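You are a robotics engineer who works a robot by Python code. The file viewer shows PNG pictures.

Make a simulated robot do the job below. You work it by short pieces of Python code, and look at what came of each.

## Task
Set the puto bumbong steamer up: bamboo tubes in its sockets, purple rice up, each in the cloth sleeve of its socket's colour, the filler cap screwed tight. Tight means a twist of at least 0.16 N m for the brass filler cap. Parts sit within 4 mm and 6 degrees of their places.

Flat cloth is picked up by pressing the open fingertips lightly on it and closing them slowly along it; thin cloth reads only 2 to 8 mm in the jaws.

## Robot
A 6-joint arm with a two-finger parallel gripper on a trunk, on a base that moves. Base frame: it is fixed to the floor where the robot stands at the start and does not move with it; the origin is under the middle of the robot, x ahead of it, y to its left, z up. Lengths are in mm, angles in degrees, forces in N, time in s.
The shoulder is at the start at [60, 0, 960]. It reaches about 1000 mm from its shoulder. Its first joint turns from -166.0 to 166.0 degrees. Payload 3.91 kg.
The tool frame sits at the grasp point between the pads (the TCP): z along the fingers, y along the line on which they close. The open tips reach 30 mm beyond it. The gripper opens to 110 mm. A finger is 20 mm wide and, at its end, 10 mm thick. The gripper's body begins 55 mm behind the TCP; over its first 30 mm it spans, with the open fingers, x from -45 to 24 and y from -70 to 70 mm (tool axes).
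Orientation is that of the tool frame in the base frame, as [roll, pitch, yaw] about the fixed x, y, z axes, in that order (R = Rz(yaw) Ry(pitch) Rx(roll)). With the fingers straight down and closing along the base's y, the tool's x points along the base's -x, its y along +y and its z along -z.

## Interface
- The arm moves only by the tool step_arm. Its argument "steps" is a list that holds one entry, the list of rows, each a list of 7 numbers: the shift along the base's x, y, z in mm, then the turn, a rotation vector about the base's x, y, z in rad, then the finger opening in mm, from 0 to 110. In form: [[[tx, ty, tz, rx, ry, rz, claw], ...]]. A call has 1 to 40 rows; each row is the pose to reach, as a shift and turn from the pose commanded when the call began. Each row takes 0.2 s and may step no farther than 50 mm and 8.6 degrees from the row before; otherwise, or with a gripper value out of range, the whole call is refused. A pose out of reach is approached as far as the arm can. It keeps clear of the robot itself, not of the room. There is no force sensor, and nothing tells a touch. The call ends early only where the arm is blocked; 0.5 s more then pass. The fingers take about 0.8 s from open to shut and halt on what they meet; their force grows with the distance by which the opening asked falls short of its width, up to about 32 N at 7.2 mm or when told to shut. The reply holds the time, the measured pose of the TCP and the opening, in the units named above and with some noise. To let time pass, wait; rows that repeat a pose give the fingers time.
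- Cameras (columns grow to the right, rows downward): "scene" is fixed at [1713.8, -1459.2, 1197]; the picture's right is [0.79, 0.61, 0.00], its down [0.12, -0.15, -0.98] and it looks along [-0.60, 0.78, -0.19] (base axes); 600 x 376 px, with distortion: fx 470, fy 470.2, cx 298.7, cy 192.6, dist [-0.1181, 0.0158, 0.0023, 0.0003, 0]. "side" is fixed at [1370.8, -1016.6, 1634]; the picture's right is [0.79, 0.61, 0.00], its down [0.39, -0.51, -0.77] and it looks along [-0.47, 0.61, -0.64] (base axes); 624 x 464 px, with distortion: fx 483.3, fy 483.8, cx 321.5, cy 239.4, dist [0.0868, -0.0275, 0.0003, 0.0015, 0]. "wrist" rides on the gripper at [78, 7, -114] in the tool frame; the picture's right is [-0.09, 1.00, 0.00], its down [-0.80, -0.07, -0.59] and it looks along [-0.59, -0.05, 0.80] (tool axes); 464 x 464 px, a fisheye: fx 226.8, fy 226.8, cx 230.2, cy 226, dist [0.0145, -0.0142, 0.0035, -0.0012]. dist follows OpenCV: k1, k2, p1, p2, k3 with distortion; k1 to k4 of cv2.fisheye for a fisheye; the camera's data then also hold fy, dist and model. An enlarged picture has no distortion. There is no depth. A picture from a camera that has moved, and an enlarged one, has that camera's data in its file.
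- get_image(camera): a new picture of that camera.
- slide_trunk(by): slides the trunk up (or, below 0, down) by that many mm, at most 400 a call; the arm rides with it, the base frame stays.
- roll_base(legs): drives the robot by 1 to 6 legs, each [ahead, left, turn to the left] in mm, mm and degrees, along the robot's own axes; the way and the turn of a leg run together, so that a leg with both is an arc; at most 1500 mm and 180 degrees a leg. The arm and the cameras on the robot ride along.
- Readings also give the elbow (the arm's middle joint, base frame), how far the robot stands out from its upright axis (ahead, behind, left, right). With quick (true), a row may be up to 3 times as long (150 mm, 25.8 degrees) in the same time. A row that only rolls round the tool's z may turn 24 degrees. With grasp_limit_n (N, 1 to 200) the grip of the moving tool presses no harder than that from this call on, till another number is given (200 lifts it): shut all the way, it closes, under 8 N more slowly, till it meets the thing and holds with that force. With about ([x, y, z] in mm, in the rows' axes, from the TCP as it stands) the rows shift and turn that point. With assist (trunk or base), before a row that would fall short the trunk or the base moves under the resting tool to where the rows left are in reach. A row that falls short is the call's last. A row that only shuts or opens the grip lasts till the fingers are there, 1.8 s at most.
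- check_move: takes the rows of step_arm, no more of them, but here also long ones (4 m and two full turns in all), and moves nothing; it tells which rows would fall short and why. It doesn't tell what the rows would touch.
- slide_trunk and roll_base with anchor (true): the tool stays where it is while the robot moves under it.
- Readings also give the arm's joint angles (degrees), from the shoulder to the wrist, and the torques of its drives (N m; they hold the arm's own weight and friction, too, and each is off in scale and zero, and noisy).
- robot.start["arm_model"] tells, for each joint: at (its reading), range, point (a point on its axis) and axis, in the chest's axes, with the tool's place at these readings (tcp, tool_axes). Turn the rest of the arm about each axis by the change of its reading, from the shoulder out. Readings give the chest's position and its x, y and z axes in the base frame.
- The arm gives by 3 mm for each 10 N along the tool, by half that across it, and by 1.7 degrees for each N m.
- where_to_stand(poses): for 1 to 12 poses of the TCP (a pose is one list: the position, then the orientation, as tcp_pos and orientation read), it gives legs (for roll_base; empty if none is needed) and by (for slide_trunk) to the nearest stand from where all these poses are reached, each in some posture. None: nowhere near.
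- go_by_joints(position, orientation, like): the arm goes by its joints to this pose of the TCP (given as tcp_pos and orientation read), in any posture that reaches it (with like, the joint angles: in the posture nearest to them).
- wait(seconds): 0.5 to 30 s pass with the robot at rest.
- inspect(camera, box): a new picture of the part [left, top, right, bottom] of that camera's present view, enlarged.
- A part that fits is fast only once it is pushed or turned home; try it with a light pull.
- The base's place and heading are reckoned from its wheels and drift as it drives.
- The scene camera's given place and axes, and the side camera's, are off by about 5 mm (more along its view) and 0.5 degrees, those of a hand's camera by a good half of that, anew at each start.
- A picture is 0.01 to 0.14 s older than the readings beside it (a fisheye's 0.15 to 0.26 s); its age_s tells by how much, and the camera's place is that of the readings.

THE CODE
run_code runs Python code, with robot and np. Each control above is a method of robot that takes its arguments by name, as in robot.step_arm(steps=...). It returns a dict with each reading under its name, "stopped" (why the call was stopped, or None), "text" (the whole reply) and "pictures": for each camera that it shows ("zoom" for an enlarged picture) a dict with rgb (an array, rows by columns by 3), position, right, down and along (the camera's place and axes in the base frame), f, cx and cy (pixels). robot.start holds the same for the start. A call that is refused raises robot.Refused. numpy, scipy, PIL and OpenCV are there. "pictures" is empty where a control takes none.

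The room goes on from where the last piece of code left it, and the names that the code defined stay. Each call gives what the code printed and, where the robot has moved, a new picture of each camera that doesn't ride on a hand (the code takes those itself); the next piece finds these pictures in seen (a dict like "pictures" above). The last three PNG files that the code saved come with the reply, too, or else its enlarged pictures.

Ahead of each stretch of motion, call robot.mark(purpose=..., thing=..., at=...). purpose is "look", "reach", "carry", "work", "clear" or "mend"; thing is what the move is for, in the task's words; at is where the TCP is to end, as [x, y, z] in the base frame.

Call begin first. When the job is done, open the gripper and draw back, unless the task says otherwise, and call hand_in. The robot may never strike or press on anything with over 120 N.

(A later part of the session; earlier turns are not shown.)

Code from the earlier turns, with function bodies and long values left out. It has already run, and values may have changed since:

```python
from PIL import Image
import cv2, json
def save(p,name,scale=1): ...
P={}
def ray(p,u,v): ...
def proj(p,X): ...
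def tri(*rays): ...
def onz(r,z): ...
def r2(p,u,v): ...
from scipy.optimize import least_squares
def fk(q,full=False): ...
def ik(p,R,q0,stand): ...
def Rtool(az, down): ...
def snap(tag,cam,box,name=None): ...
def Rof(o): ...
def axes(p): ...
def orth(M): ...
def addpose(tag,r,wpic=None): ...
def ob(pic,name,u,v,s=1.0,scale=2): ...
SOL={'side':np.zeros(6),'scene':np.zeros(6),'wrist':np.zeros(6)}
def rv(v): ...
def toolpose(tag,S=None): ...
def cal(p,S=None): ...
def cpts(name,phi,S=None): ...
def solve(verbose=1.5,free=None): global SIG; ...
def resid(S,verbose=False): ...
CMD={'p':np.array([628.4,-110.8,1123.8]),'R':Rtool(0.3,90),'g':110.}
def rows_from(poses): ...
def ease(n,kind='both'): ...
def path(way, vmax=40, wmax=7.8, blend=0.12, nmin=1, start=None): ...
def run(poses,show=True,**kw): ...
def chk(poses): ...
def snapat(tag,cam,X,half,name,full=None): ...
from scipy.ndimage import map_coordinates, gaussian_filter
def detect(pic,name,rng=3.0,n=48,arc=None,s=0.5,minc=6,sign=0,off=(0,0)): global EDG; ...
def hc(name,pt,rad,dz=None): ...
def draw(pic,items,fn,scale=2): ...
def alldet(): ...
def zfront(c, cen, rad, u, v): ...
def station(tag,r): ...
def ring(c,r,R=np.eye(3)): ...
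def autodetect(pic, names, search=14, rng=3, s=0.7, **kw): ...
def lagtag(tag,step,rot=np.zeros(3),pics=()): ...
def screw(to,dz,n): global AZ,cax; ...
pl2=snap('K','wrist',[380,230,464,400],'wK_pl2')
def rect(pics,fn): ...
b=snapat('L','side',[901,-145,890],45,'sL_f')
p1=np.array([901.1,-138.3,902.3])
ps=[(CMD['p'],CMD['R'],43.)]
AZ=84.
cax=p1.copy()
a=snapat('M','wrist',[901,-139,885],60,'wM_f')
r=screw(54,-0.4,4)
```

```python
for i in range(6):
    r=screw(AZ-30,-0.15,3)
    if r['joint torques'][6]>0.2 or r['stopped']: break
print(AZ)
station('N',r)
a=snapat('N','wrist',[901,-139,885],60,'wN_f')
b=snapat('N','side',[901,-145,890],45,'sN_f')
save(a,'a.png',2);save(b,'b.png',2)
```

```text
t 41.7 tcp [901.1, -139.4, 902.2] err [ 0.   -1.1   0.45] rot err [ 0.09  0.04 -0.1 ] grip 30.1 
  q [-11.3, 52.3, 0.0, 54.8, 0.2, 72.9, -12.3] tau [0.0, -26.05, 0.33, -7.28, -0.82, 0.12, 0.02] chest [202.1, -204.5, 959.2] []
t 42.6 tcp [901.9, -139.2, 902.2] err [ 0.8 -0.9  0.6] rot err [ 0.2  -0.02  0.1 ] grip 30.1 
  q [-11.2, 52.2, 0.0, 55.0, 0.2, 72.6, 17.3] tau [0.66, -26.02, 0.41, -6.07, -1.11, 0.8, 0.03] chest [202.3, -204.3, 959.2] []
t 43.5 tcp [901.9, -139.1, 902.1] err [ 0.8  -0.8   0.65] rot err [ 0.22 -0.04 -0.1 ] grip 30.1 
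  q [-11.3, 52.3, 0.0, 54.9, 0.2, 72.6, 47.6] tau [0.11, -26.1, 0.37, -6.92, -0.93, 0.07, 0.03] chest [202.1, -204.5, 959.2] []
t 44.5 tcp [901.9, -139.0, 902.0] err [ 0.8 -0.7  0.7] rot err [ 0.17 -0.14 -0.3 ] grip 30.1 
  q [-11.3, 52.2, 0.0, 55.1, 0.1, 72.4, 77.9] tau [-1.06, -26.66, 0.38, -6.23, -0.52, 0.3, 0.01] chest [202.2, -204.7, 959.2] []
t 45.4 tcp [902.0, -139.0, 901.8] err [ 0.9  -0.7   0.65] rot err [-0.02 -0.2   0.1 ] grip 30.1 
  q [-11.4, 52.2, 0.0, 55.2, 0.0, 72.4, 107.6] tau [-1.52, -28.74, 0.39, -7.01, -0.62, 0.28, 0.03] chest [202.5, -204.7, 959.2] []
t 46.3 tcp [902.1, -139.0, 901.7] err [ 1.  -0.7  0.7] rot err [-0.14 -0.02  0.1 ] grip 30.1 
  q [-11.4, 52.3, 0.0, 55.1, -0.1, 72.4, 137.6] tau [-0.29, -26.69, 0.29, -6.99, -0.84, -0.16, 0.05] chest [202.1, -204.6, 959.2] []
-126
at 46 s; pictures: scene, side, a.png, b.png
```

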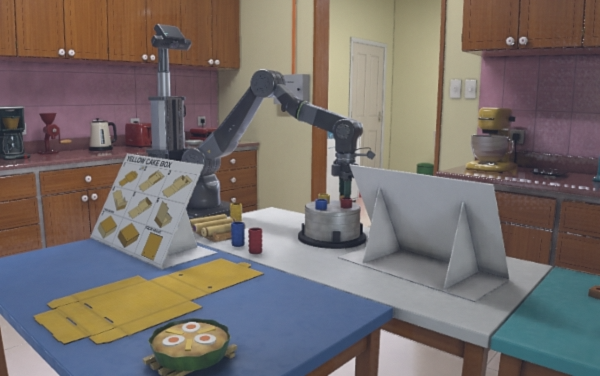

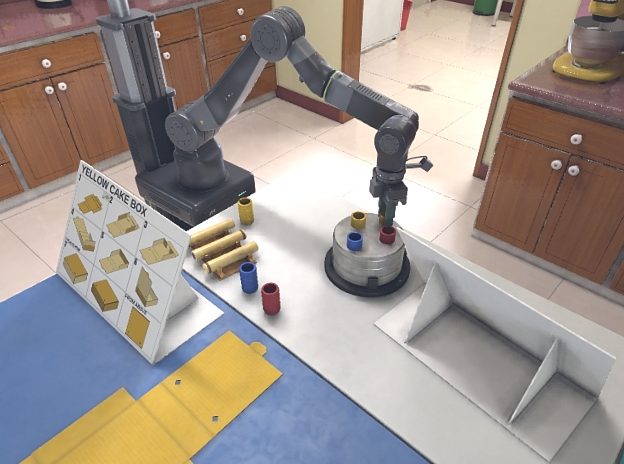

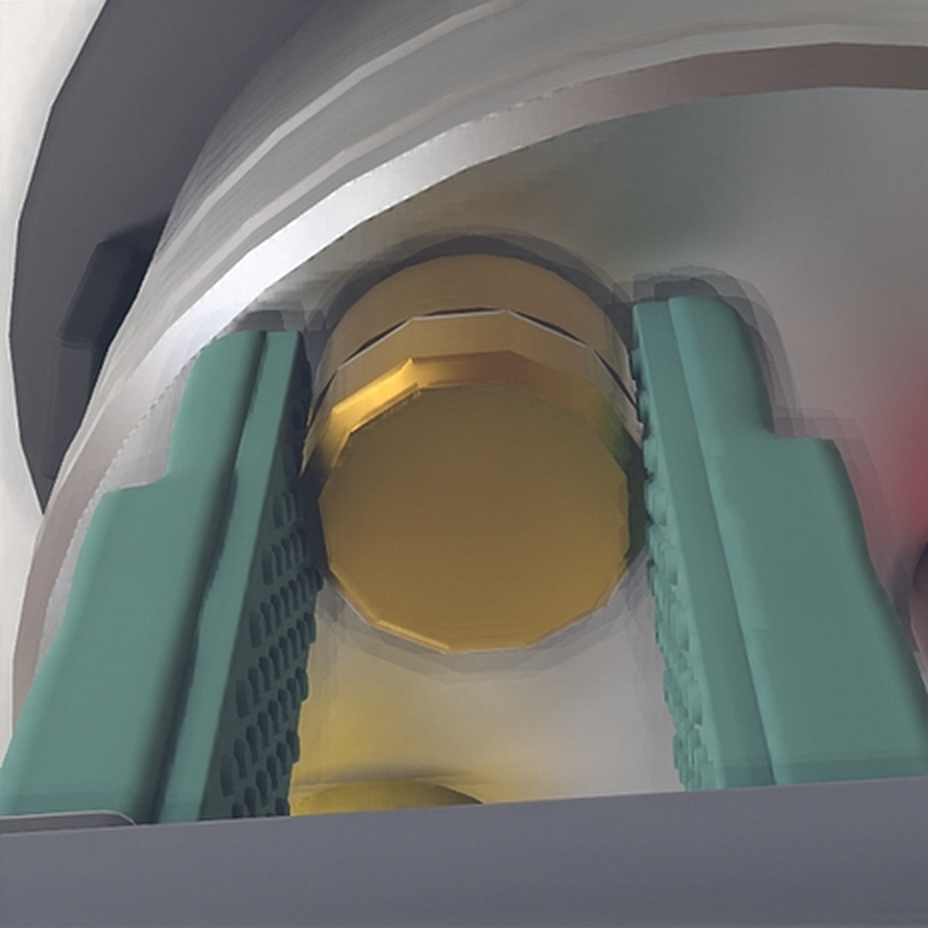

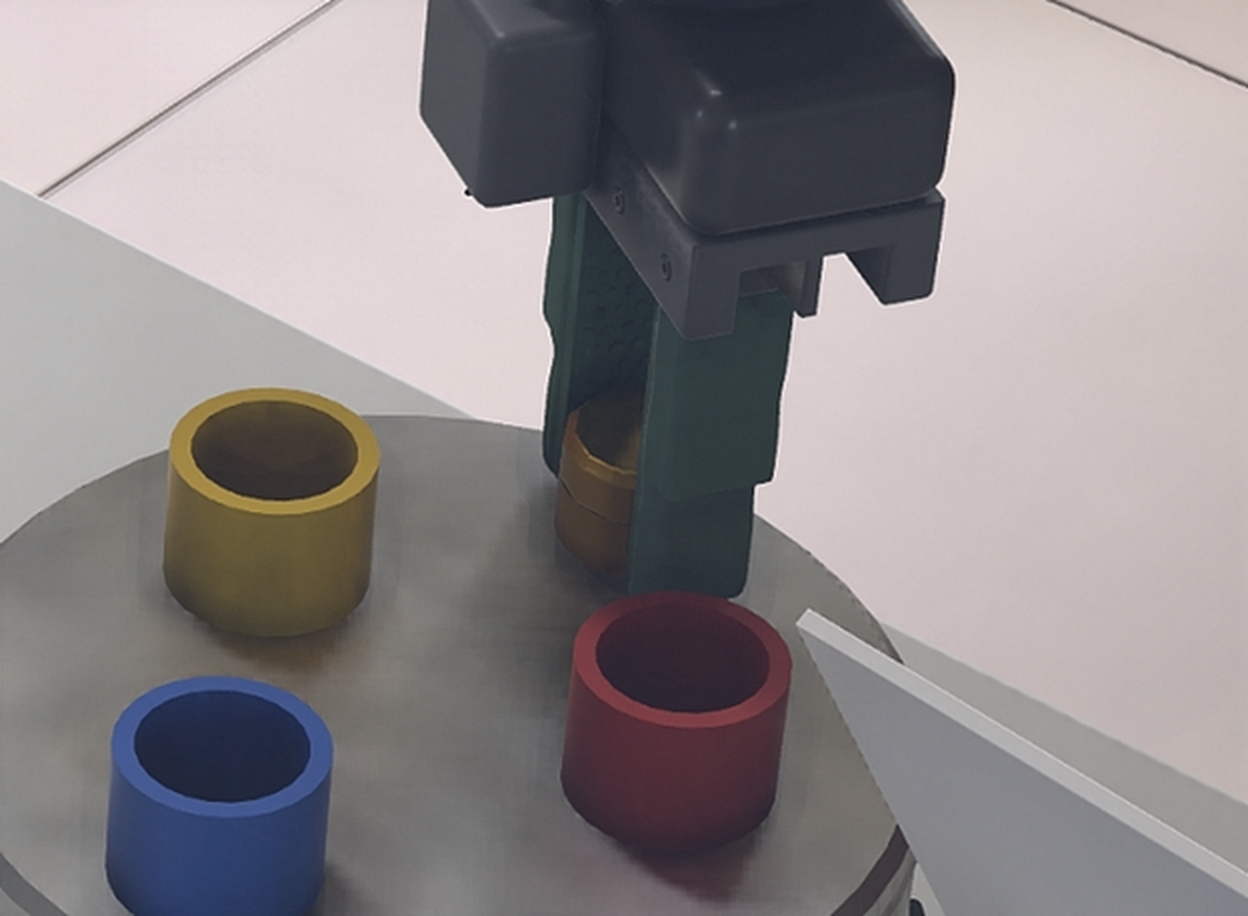

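```python
ims=[]
for k in ['sI_f','sJ_f','sK_f','sL_f','sN_f']:
    print(k,P[k]['cx'],P[k]['cy'],P[k]['f'])
    im=np.array(Image.fromarray(P[k]['rgb'][180:305,265:385]).resize((480,500),Image.LANCZOS)).astype(float)
    im=(255*(im/255)**0.7).astype(np.uint8)
    for y in range(0,500,50): im[y,::6]=(0,255,0)
    ims.append(im)
ims.append(np.zeros_like(ims[0]))
Image.fromarray(np.vstack([np.hstack(ims[:3]),np.hstack(ims[3:])])).save('a.png')
def shift(a,b,box):
    x0,y0,x1,y1=box
    A=cv2.cvtColor(P[a]['rgb'],cv2.COLOR_RGB2GRAY)[y0:y1,x0:x1].astype(np.float32);B=cv2.cvtColor(P[b]['rgb'],cv2.COLOR_RGB2GRAY)[y0:y1,x0:x1].astype(np.float32)
    M=np.eye(2,3,dtype=np.float32)
    cc,M=cv2.findTransformECC(A,B,M,cv2.MOTION_TRANSLATION,(3,100,1e-5),None,3);return M[:,2]
for k in ['sJ_f','sK_f','sL_f','sN_f']: print(k,shift('sI_f',k,(75,188,195,265)),shift('sI_f',k,(50,332,172,415)),shift('sI_f',k,(278,305,396,400)),shift('sI_f',k,(400,300,500,380)))
```

```text
sI_f -121.1 391.5 3364.0
sJ_f -121.1 391.5 3364.0
sK_f -121.1 391.5 3364.0
sL_f -121.1 391.5 3364.0
sN_f -121.1 391.5 3364.0
sJ_f [-0.03  0.01] [-0.01  0.02] [-0.08  0.03] [-0.    0.02]
sK_f [-0.12  0.01] [-0.02 -0.01] [ 0.99 -0.06] [-0.01 -0.01]
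sL_f [-0.18  0.  ] [-0.1 -0. ] [0.64 0.15] [-0.03 -0.03]
sN_f [-0.73 -0.19] [-0.13 -0.16] [ 0.07 -0.68] [-0.23 -0.12]
at 46 s; pictures: a.png
```

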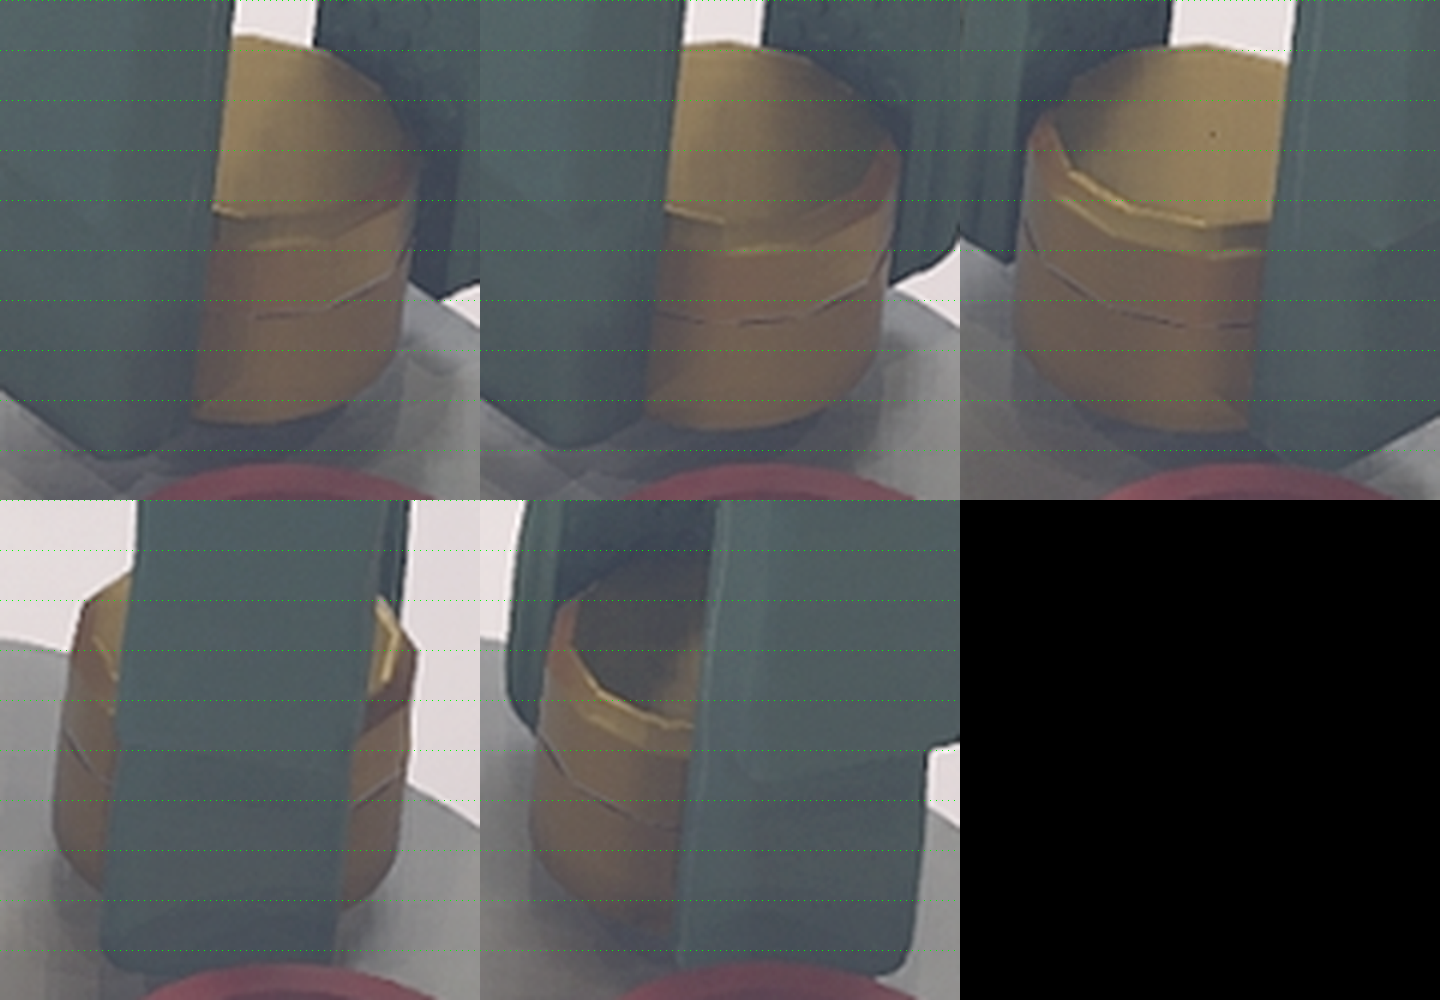

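```python
r=screw(AZ-10,0,2)
station('O',r)
a=snapat('O','wrist',[901,-139,885],60,'wO_f')
b=snapat('O','side',[901,-145,890],45,'sO_f')
save(a,'a.png',2);save(b,'b.png',2)
```

```text
t 47.0 tcp [902.1, -139.0, 901.7] err [ 1.  -0.7  0.7] rot err [-0.07 -0.07 -0.1 ] grip 30.1 
  q [-11.4, 52.3, 0.0, 55.0, -0.1, 72.5, 147.7] tau [0.04, -26.61, 0.36, -7.16, -1.04, -0.19, 0.06] chest [202.1, -204.5, 959.2] []
at 47 s; pictures: scene, side, a.png, b.png
```

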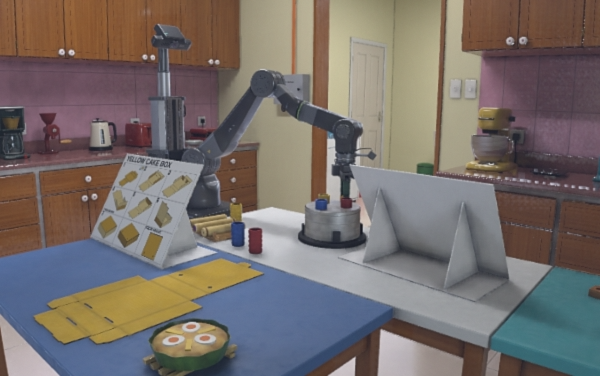

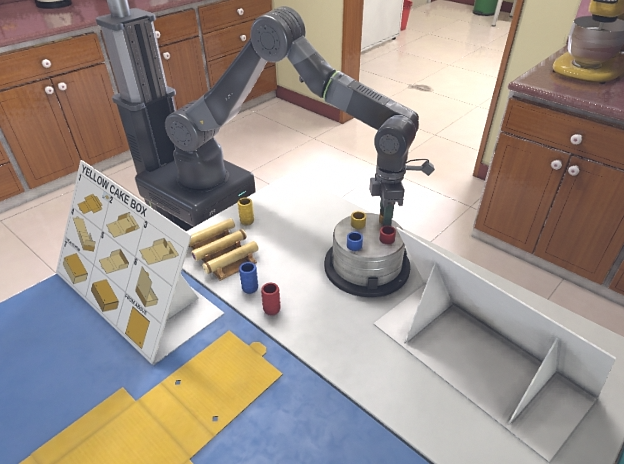

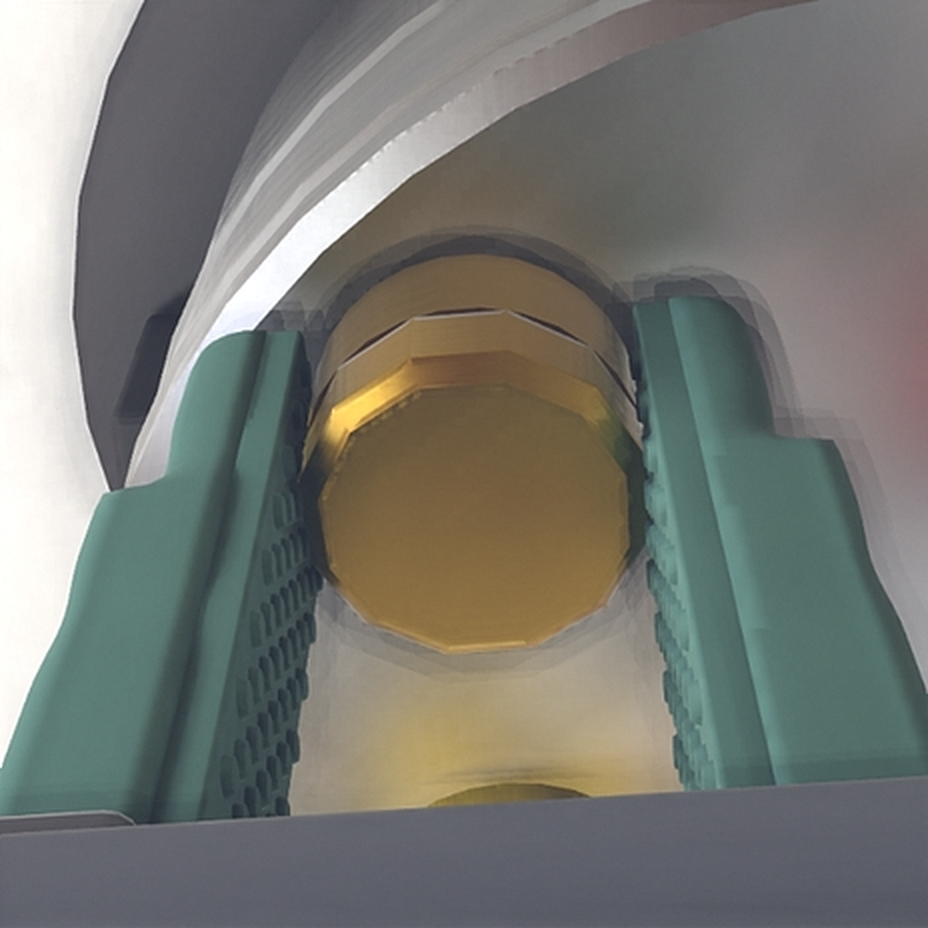

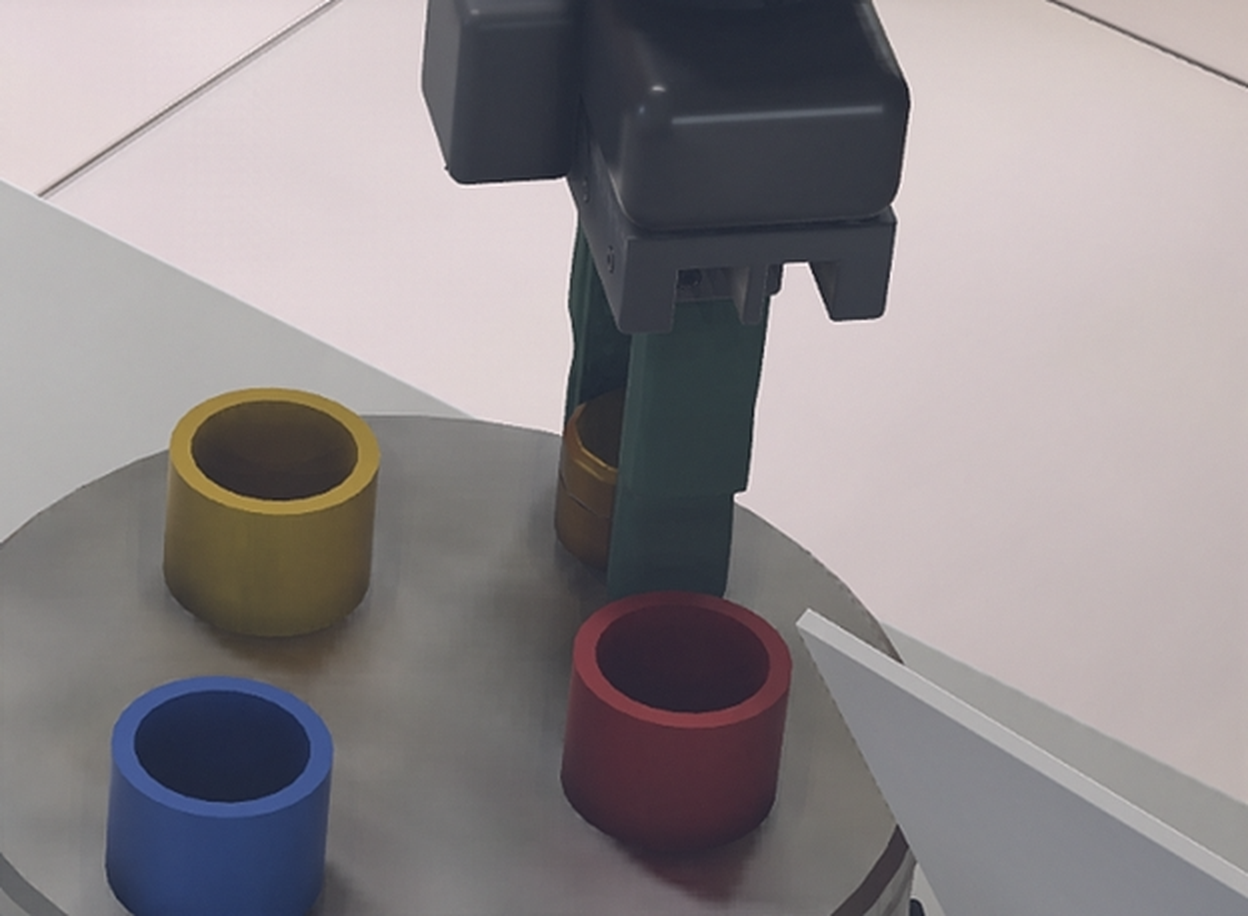

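```python
def tight(r): return abs(r['joint torques'][6]-0.04)>0.14 or r['grip_width']>30.7 or r['stopped']
def rewind(deg,up=0.8):
    global AZ,cax
    p1=cax+[0,0,up]; ps=[(CMD['p'],CMD['R'],43.)]
    for e in ease(int(deg/16)): ps.append((CMD['p']+(p1-CMD['p'])*min(1,e*4),Rtool(AZ+deg*e,90),43.))
    ps.append((p1,Rtool(AZ+deg,90),0.))
    r=run(ps); AZ+=deg; cax=p1; return r
r=screw(-156,-0.1,2)
if not tight(r):
    r=rewind(330)
    for i in range(6):
        r=screw(AZ-55,-0.24,4)
        if tight(r): break
print(AZ)
station('Q',r)
a=snapat('Q','wrist',[901,-139,885],60,'wQ_f')
b=snapat('Q','side',[901,-145,890],45,'sQ_f')
save(a,'a.png',2);save(b,'b.png',2)
```

```text
t 47.7 tcp [902.0, -140.3, 901.9] err [ 0.9 -2.   1. ] rot err [-0.  -0.  -0.3] grip 30.1 
  q [-11.4, 52.3, 0.0, 55.0, -0.1, 72.5, 167.9] tau [0.04, -26.29, 0.37, -7.17, -1.01, -0.07, 0.03] chest [202.1, -204.5, 959.2] []
t 53.5 tcp [902.5, -140.6, 902.3] err [ 1.4 -2.3  0.6] rot err [-0.08  0.21  0.2 ] grip 30.1 
  q [-11.3, 52.4, 0.0, 54.8, 0.0, 72.9, -162.6] tau [0.36, -28.44, 0.42, -7.0, -1.23, 0.53, 0.01] chest [202.6, -204.4, 959.2] []
t 54.7 tcp [902.3, -139.7, 902.6] err [ 1.2  -1.4   1.14] rot err [0.04 0.14 0.1 ] grip 30.1 
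  q [-11.3, 52.3, 0.0, 54.9, 0.1, 72.8, -107.4] tau [-1.86, -30.05, 0.34, -7.86, -0.61, 0.48, 0.07] chest [202.7, -204.8, 959.1] []
t 55.8 tcp [901.1, -139.3, 902.2] err [ 0.   -1.    0.98] rot err [ 0.05 -0.13 -0.  ] grip 30.1 
  q [-11.3, 52.2, 0.0, 55.2, 0.1, 72.4, -52.3] tau [-1.99, -28.3, 0.35, -7.49, -0.46, 0.46, -0.01] chest [202.5, -204.8, 959.2] []
t 56.9 tcp [900.8, -138.9, 902.0] err [-0.3  -0.6   1.02] rot err [ 0.02 -0.1   0.  ] grip 30.1 
  q [-11.3, 52.2, 0.0, 55.3, 0.0, 72.3, 2.8] tau [-0.75, -28.49, 0.4, -7.76, -0.82, -0.21, 0.04] chest [202.3, -204.6, 959.2] []
t 58.1 tcp [902.3, -140.0, 901.3] err [ 1.2  -1.7   0.56] rot err [-0.   -0.14 -0.1 ] grip 30.1 
  q [-11.4, 52.2, 0.0, 55.2, -0.1, 72.4, 57.8] tau [0.16, -28.08, 0.4, -8.24, -1.2, 0.02, 0.08] chest [202.3, -204.4, 959.2] []
t 59.2 tcp [902.8, -139.8, 901.1] err [ 1.7 -1.5  0.6] rot err [-0.2   0.04 -0.2 ] grip 30.1 
  q [-11.4, 52.4, 0.0, 55.0, -0.1, 72.6, 112.9] tau [0.07, -28.14, 0.4, -8.18, -1.14, -0.04, 0.03] chest [202.3, -204.5, 959.2] []
t 60.4 tcp [902.4, -138.8, 899.6] err [ 1.3  -0.5  -0.66] rot err [-0.21  0.23 -0.3 ] grip 30.1 
  q [-11.4, 52.4, 0.0, 54.9, -0.1, 72.7, 168.0] tau [-1.86, -28.55, 0.3, -7.29, -0.47, 0.35, 0.08] chest [202.6, -204.8, 959.2] []
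-156
at 60 s; pictures: scene, side, a.png, b.png
```

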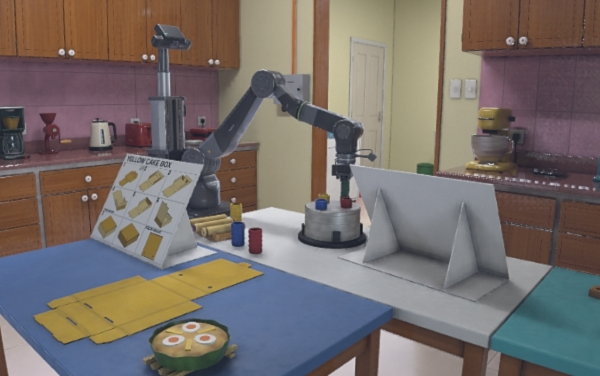

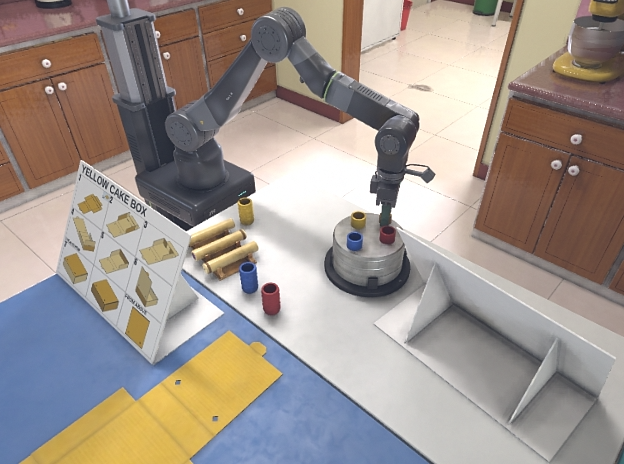

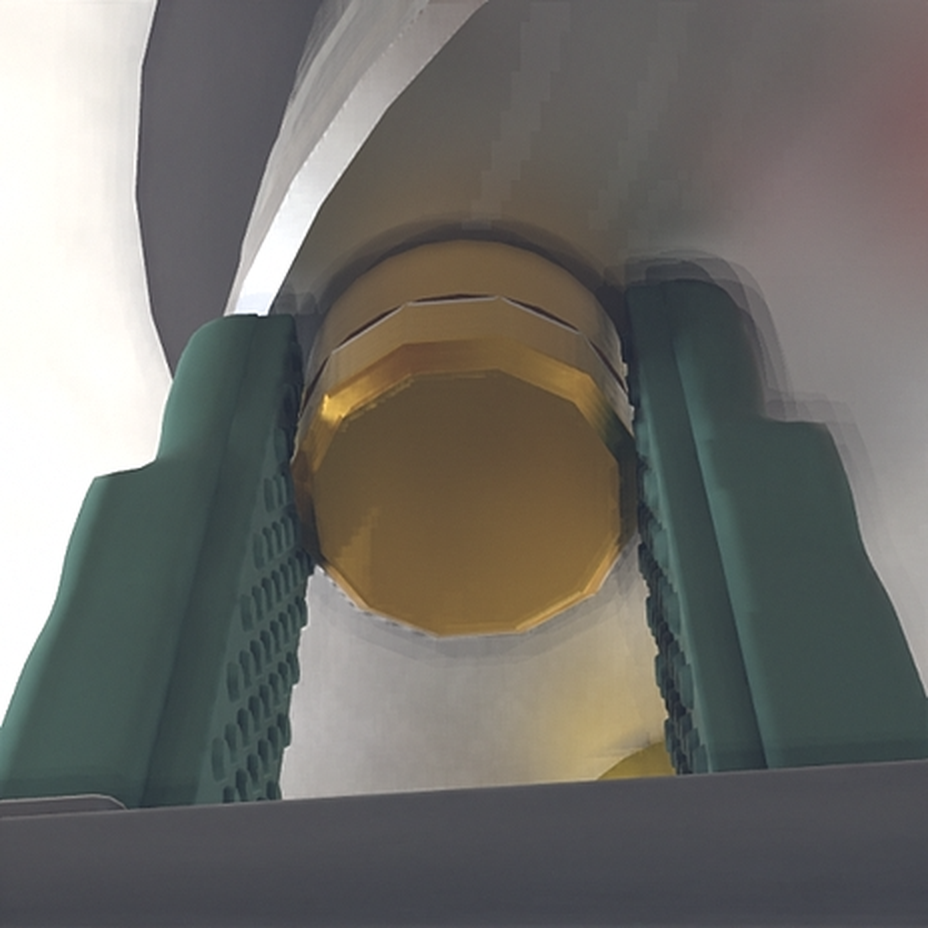

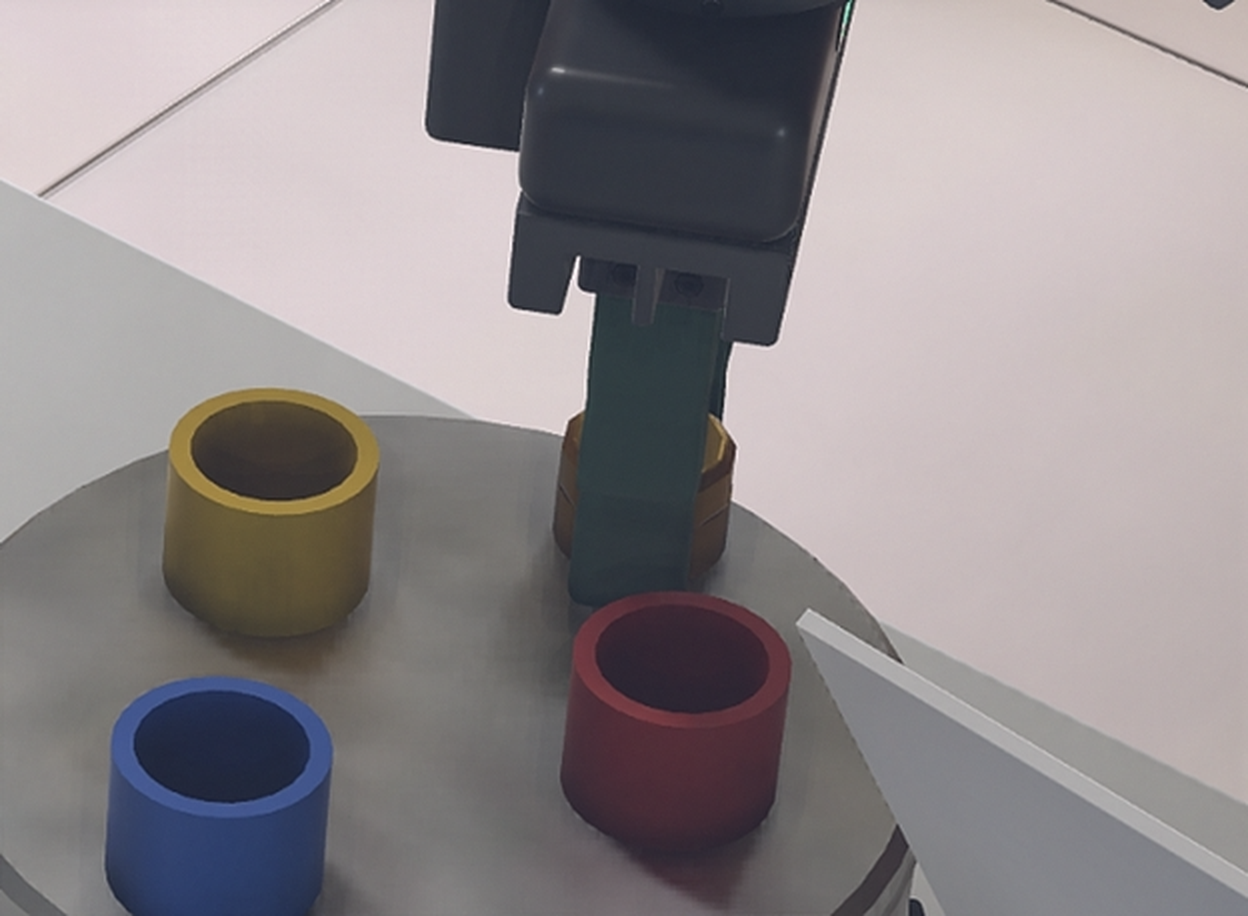

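```python
r=rewind(300,up=1.2)
for i in range(8):
    r=screw(AZ-37.5,-0.16,3)
    if tight(r): break
print(AZ)
station('R',r)
a=snapat('R','wrist',[901,-139,885],60,'wR_f')
b=snapat('R','side',[901,-145,890],45,'sR_f')
save(a,'a.png',2);save(b,'b.png',2)
```

```text
t 65.8 tcp [902.0, -140.0, 902.8] err [ 0.9  -1.7   1.34] rot err [0.06 0.08 0.  ] grip 30.4 
  q [-11.3, 52.3, 0.0, 54.8, 0.1, 72.9, -132.4] tau [-0.37, -28.04, 0.32, -8.13, -1.09, 0.09, 0.04] chest [202.4, -204.5, 959.2] []
t 66.8 tcp [901.8, -140.2, 902.7] err [ 0.7 -1.9  1.4] rot err [ 0.16  0.15 -0.2 ] grip 30.4 
  q [-11.3, 52.3, 0.0, 54.9, 0.1, 72.7, -94.7] tau [-1.76, -26.5, 0.31, -6.82, -0.51, 0.39, 0.01] chest [202.4, -204.8, 959.2] []
t 67.8 tcp [901.6, -140.2, 902.5] err [ 0.5  -1.9   1.36] rot err [ 0.09 -0.04  0.1 ] grip 30.4 
  q [-11.3, 52.3, 0.0, 54.9, 0.1, 72.7, -57.5] tau [-0.38, -26.01, 0.36, -7.14, -0.79, 0.07, 0.1] chest [202.1, -204.6, 959.2] []
t 68.9 tcp [901.3, -140.8, 901.8] err [ 0.2  -2.5   0.82] rot err [ 0.19 -0.12  0.2 ] grip 30.4 
  q [-11.3, 52.3, 0.0, 55.0, 0.1, 72.6, -20.2] tau [-0.27, -26.41, 0.44, -6.88, -0.91, 0.0, 0.09] chest [202.0, -204.5, 959.2] []
t 70.0 tcp [901.2, -140.5, 901.6] err [ 0.1  -2.2   0.78] rot err [ 0.1  -0.01  0.3 ] grip 30.4 
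  q [-11.4, 52.3, 0.0, 55.0, -0.1, 72.6, 17.5] tau [-0.74, -26.77, 0.41, -6.92, -0.52, -0.3, 0.09] chest [201.9, -204.9, 959.2] []
t 71.0 tcp [901.4, -140.3, 901.4] err [ 0.3  -2.    0.74] rot err [-0.14 -0.    0.6 ] grip 30.4 
  q [-11.4, 52.4, 0.0, 54.9, -0.1, 72.7, 54.6] tau [0.23, -26.27, 0.33, -7.2, -0.63, 0.12, 0.31] chest [202.0, -204.6, 959.2] []
-43.5
at 71 s; pictures: scene, side, a.png, b.png
```

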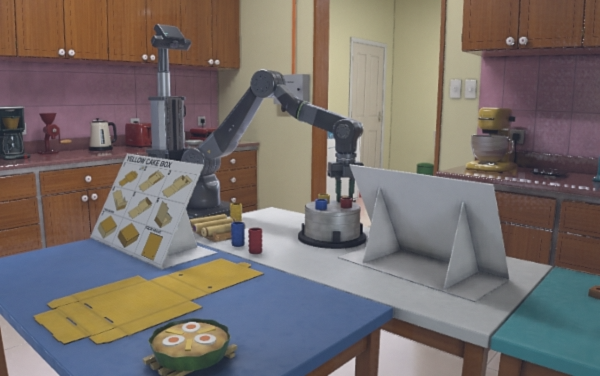

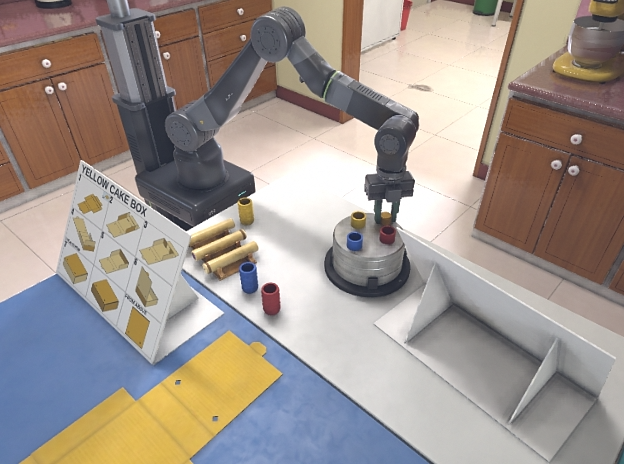

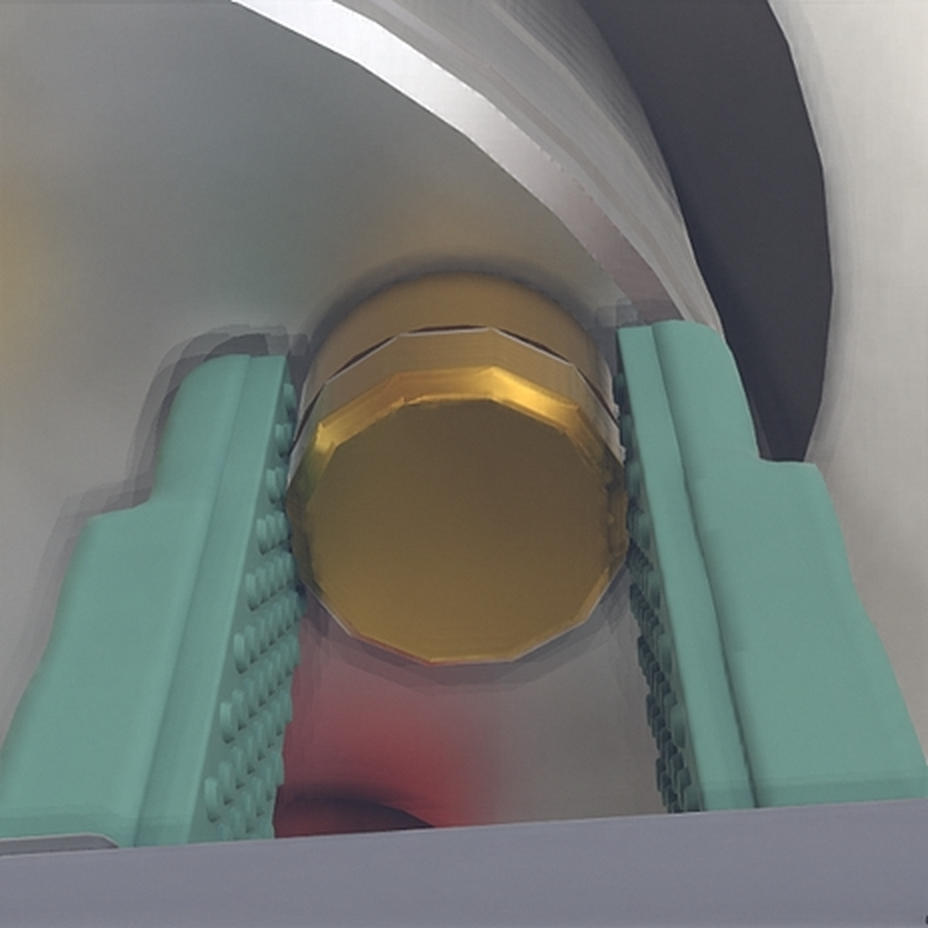

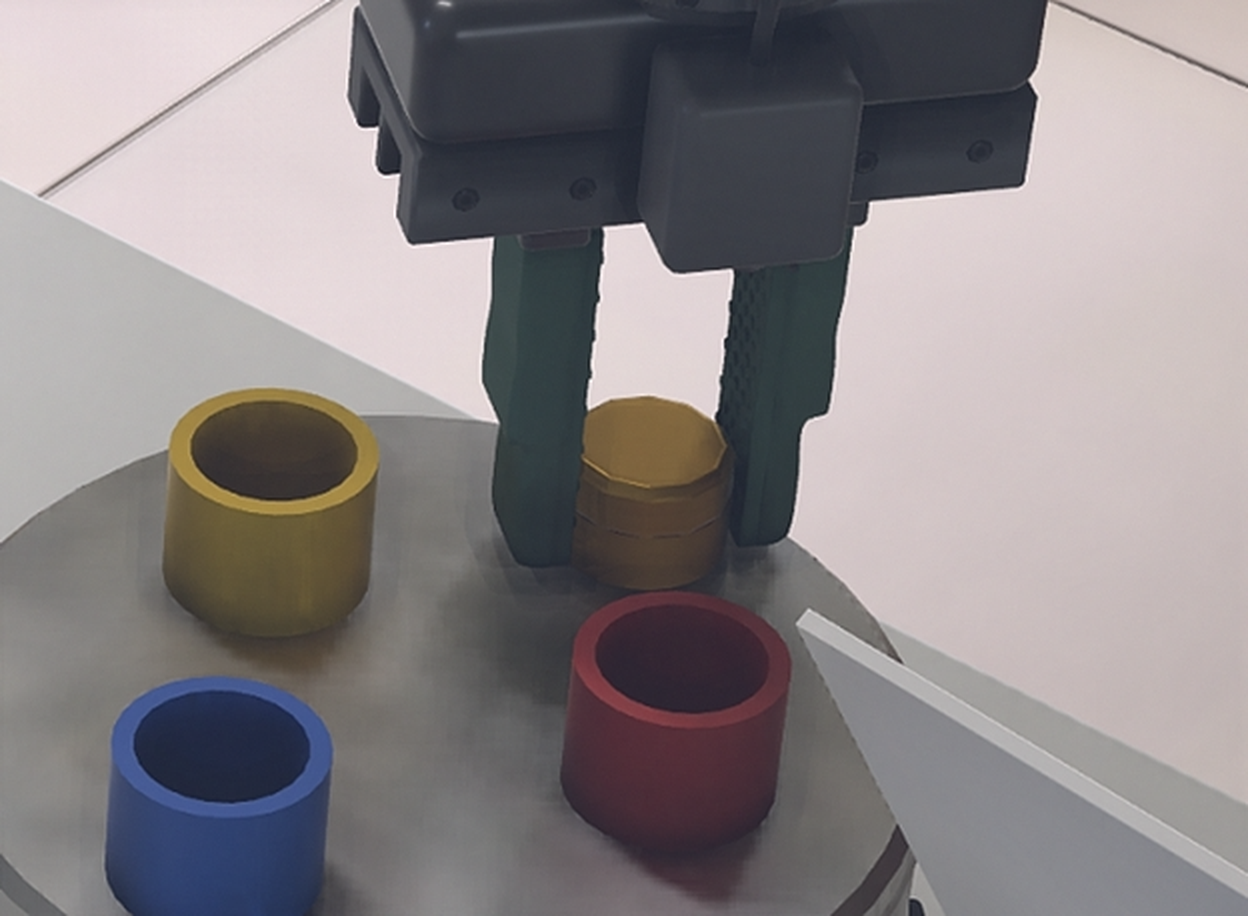

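```python
r=screw(AZ-5,0,2)
station('S',r)
a=snapat('S','wrist',[901,-139,885],60,'wS_f')
b=snapat('S','side',[901,-145,890],45,'sS_f')
for k in ['sR_f','sS_f']: print(k,shift('sI_f',k,(75,188,195,265)),shift('sI_f',k,(50,332,172,415)))
save(a,'a.png',2);save(b,'b.png',2)
```

```text
t 71.6 tcp [901.4, -140.4, 901.4] err [ 0.3  -2.1   0.74] rot err [-0.13  0.15  1.  ] grip 30.6 
  q [-11.4, 52.3, 0.0, 54.9, 0.0, 72.7, 59.1] tau [-1.07, -26.73, 0.34, -6.39, -0.33, 0.17, 0.45] chest [202.2, -204.7, 959.2] []
sR_f [-0.96 -0.05] [-0.34  0.03]
sS_f [-0.98 -0.05] [-0.34  0.03]
at 72 s; pictures: scene, side, a.png, b.png
```

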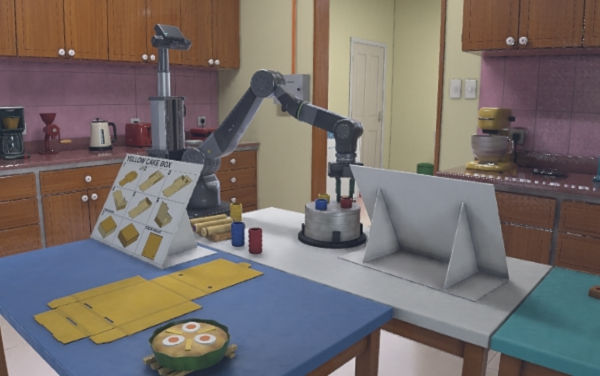

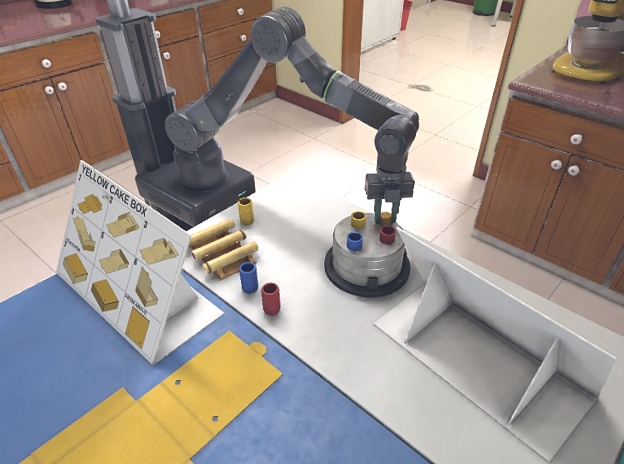

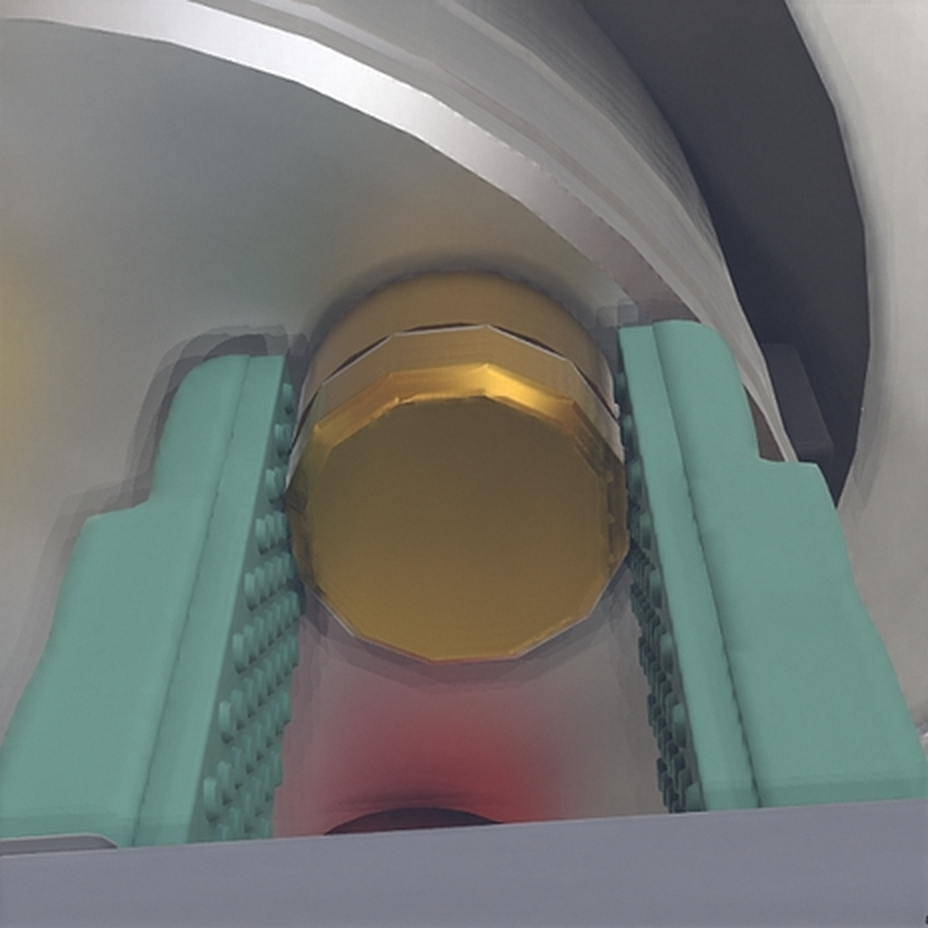

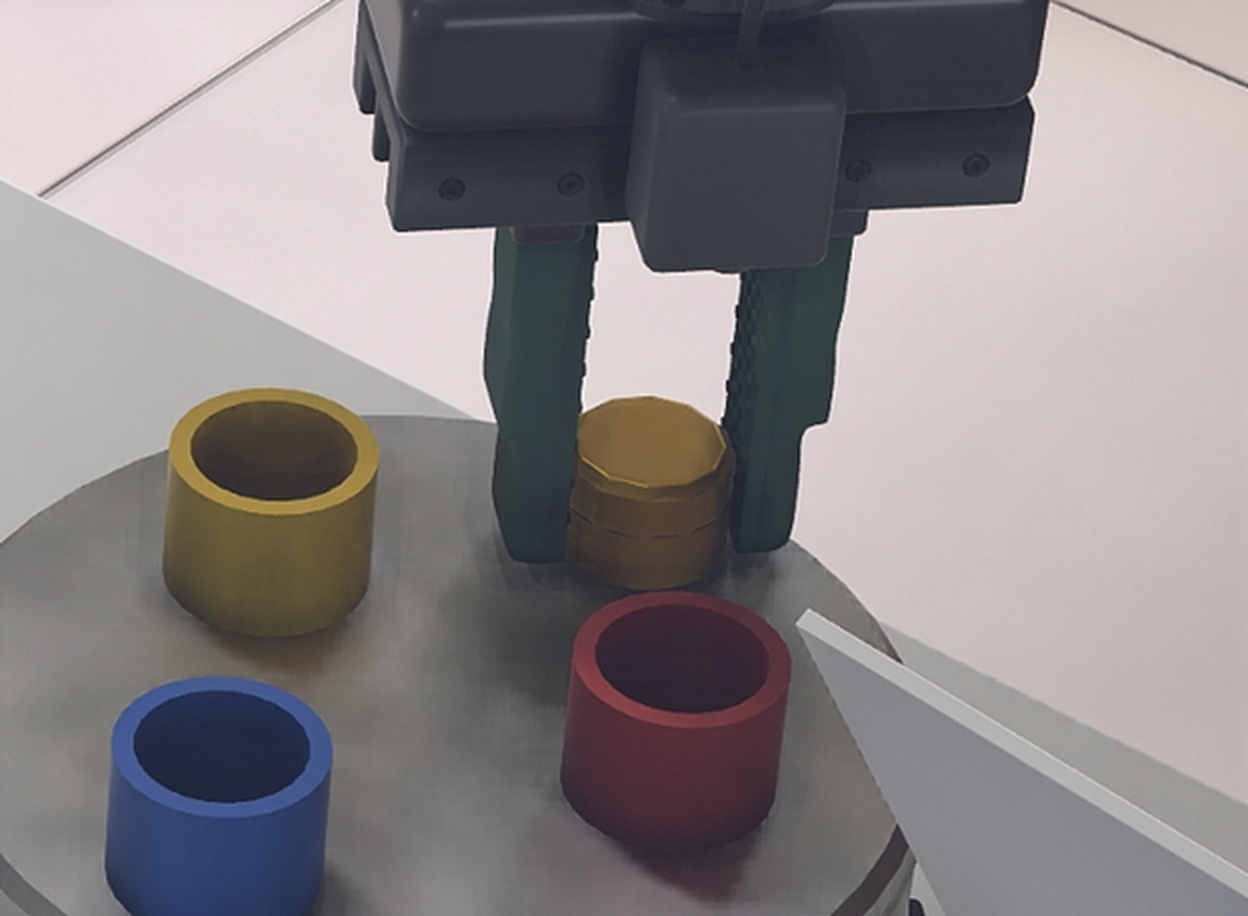

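```python
for k in ['p:t3b','p:t2t','p:slY','p:slB','p:slR','p:bc']: print(k,SOL[k])
cw=cal('wA_t');cs_=cal('s_tubes');cc=cal('c_tubes')
z=(SOL['p:t3b'][2]+SOL['p:t2t'][2])/2
t1t=onz(r2(cw,636,454),z);t2b=onz(r2(cw,665,636),z);t3t=onz(r2(cw,686,782),z)
print(t1t,t2b,t3t)
for a,b in((t2b,SOL['p:t2t']),(t3t,SOL['p:t3b'])):
    d=a-b;print(np.linalg.norm(d),np.degrees(np.arctan2(d[1],d[0])))
# silhouette fit of the three tubes
def sil(c,A,B,r,ss,side):
    u=(B-A)/np.linalg.norm(B-A);X=A+np.outer(ss,u)
    v=c['position']-A;v=v-u*(v@u);D=np.linalg.norm(v);v/=D;n=np.cross(u,v)
    return X+r*(side*n*np.sqrt(1-(r/D)**2)+v*r/D)
def siledges(pic,A,B,r,side,ss,rng=4,minc=5):
    c=cal(pic);uv=proj(c,sil(c,A,B,r,ss,side));t=proj(c,sil(c,A,B,r,ss+1,side))-uv;t/=np.linalg.norm(t,axis=1)[:,None]
    nn=np.stack([t[:,1],-t[:,0]],1)
    im=gaussian_filter(c['rgb'].astype(float),(0.7,0.7,0));d=np.arange(-rng,rng+.01,0.1);K=[];pts=[]
    for i in range(len(ss)):
        q=uv[i]+np.outer(d,nn[i])
        if q.min()<2 or q[:,0].max()>im.shape[1]-3 or q[:,1].max()>im.shape[0]-3: continue
        gr=np.stack([map_coordinates(im[...,k],(q+.5*nn[i])[:,::-1].T,order=1)-map_coordinates(im[...,k],(q-.5*nn[i])[:,::-1].T,order=1) for k in range(3)],1)
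        m=np.linalg.norm(gr,axis=1);j=m.argmax()
        if 0<j<len(d)-1 and m[j]>minc:
            wv=np.clip(m-0.75*m[j],0,None)*(np.abs(d-d[j])<1.2);K.append(i);pts.append((q*wv[:,None]).sum(0)/wv.sum())
    return (c,side,ss[K],np.array(pts).reshape(-1,2),nn[K])
def silres(E,A,B,r):
    return np.concatenate([((proj(c,sil(c,A,B,r,ss,side))-pts)*nn).sum(1) for c,side,ss,pts,nn in E if len(ss)])
u0=(t3t-SOL['p:t3b']);Lt=np.linalg.norm(u0);u0/=Lt
TUBE={1:[t1t-u0*Lt,t1t],2:[t2b,SOL['p:t2t'].copy()],3:[SOL['p:t3b'].copy(),t3t]}
for k,(A,B) in TUBE.items():
    rr_=14.
    for it in range(2):
        E=[siledges(pic,A,B,rr_,sd_,np.linspace(15,Lt-10,30),rng=3) for pic in('wA_t','s_tubes') for sd_ in(1,-1)]
        mk=lambda x:(A+[x[0],0,x[2]],B+[x[1],0,x[2]],rr_+x[3])
        s=least_squares(lambda x:silres(E,*mk(x)),np.zeros(4),loss='cauchy',f_scale=0.4)
        A,B,rr_=mk(s.x)
    TUBE[k]=[A,B];d=B-A;print(k,A,B,rr_,np.linalg.norm(d),np.degrees(np.arctan2(d[1],d[0])),np.median(abs(s.fun)))
def tubepts(c,A,B,r=14):
    ss=np.linspace(0,np.linalg.norm(B-A),16);u=(B-A)/np.linalg.norm(B-A);e1=np.cross(u,[0.3,0.1,1]);e1/=np.linalg.norm(e1);e2=np.cross(u,e1)
    Rr=np.stack([e1,e2,u],1)
    return np.vstack([sil(c,A,B,r,ss,1),sil(c,A,B,r,ss,-1),ring(A,r-2,Rr)[::2],ring(B,r-2,Rr)[::2]])
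for pic,fn in(('wA_t','a.png'),('s_tubes','b.png'),('c_tubes','c.png')): draw(pic,[tubepts(cal(pic),*TUBE[k]) for k in TUBE],fn)
```

```text
p:t3b [ 597.91 -493.35  787.33]
p:t2t [ 538.37 -477.98  788.11]
p:slY [ 513.93 -262.55  829.75]
p:slB [ 712.62 -452.49  829.27]
p:slR [ 802.6 -470.7  829.2]
p:bc [ 723.93 -550.18  761.61]
[ 514.5  -318.07  787.72] [ 575.76 -332.91  787.72] [ 635.03 -348.39  787.72]
149.80754932248968 75.54597815594467
149.63914945556115 75.63638766264063
1 [ 478.27 -463.03  787.66] [ 515.63 -318.07  788.05] 14.572844390994385 149.69963906696032 75.54625564907131 0.1395948616229481
2 [ 575.68 -332.91  787.63] [ 538.69 -477.98  788.02] 14.61984103918034 149.70820513997066 -104.30577348917727 0.0941978536935408
3 [ 598.47 -493.35  787.64] [ 636.06 -348.39  788.03] 14.545931336882273 149.75672000727644 75.46177046817309 0.14206626082712542
at 72 s; pictures: a.png, b.png, c.png
```

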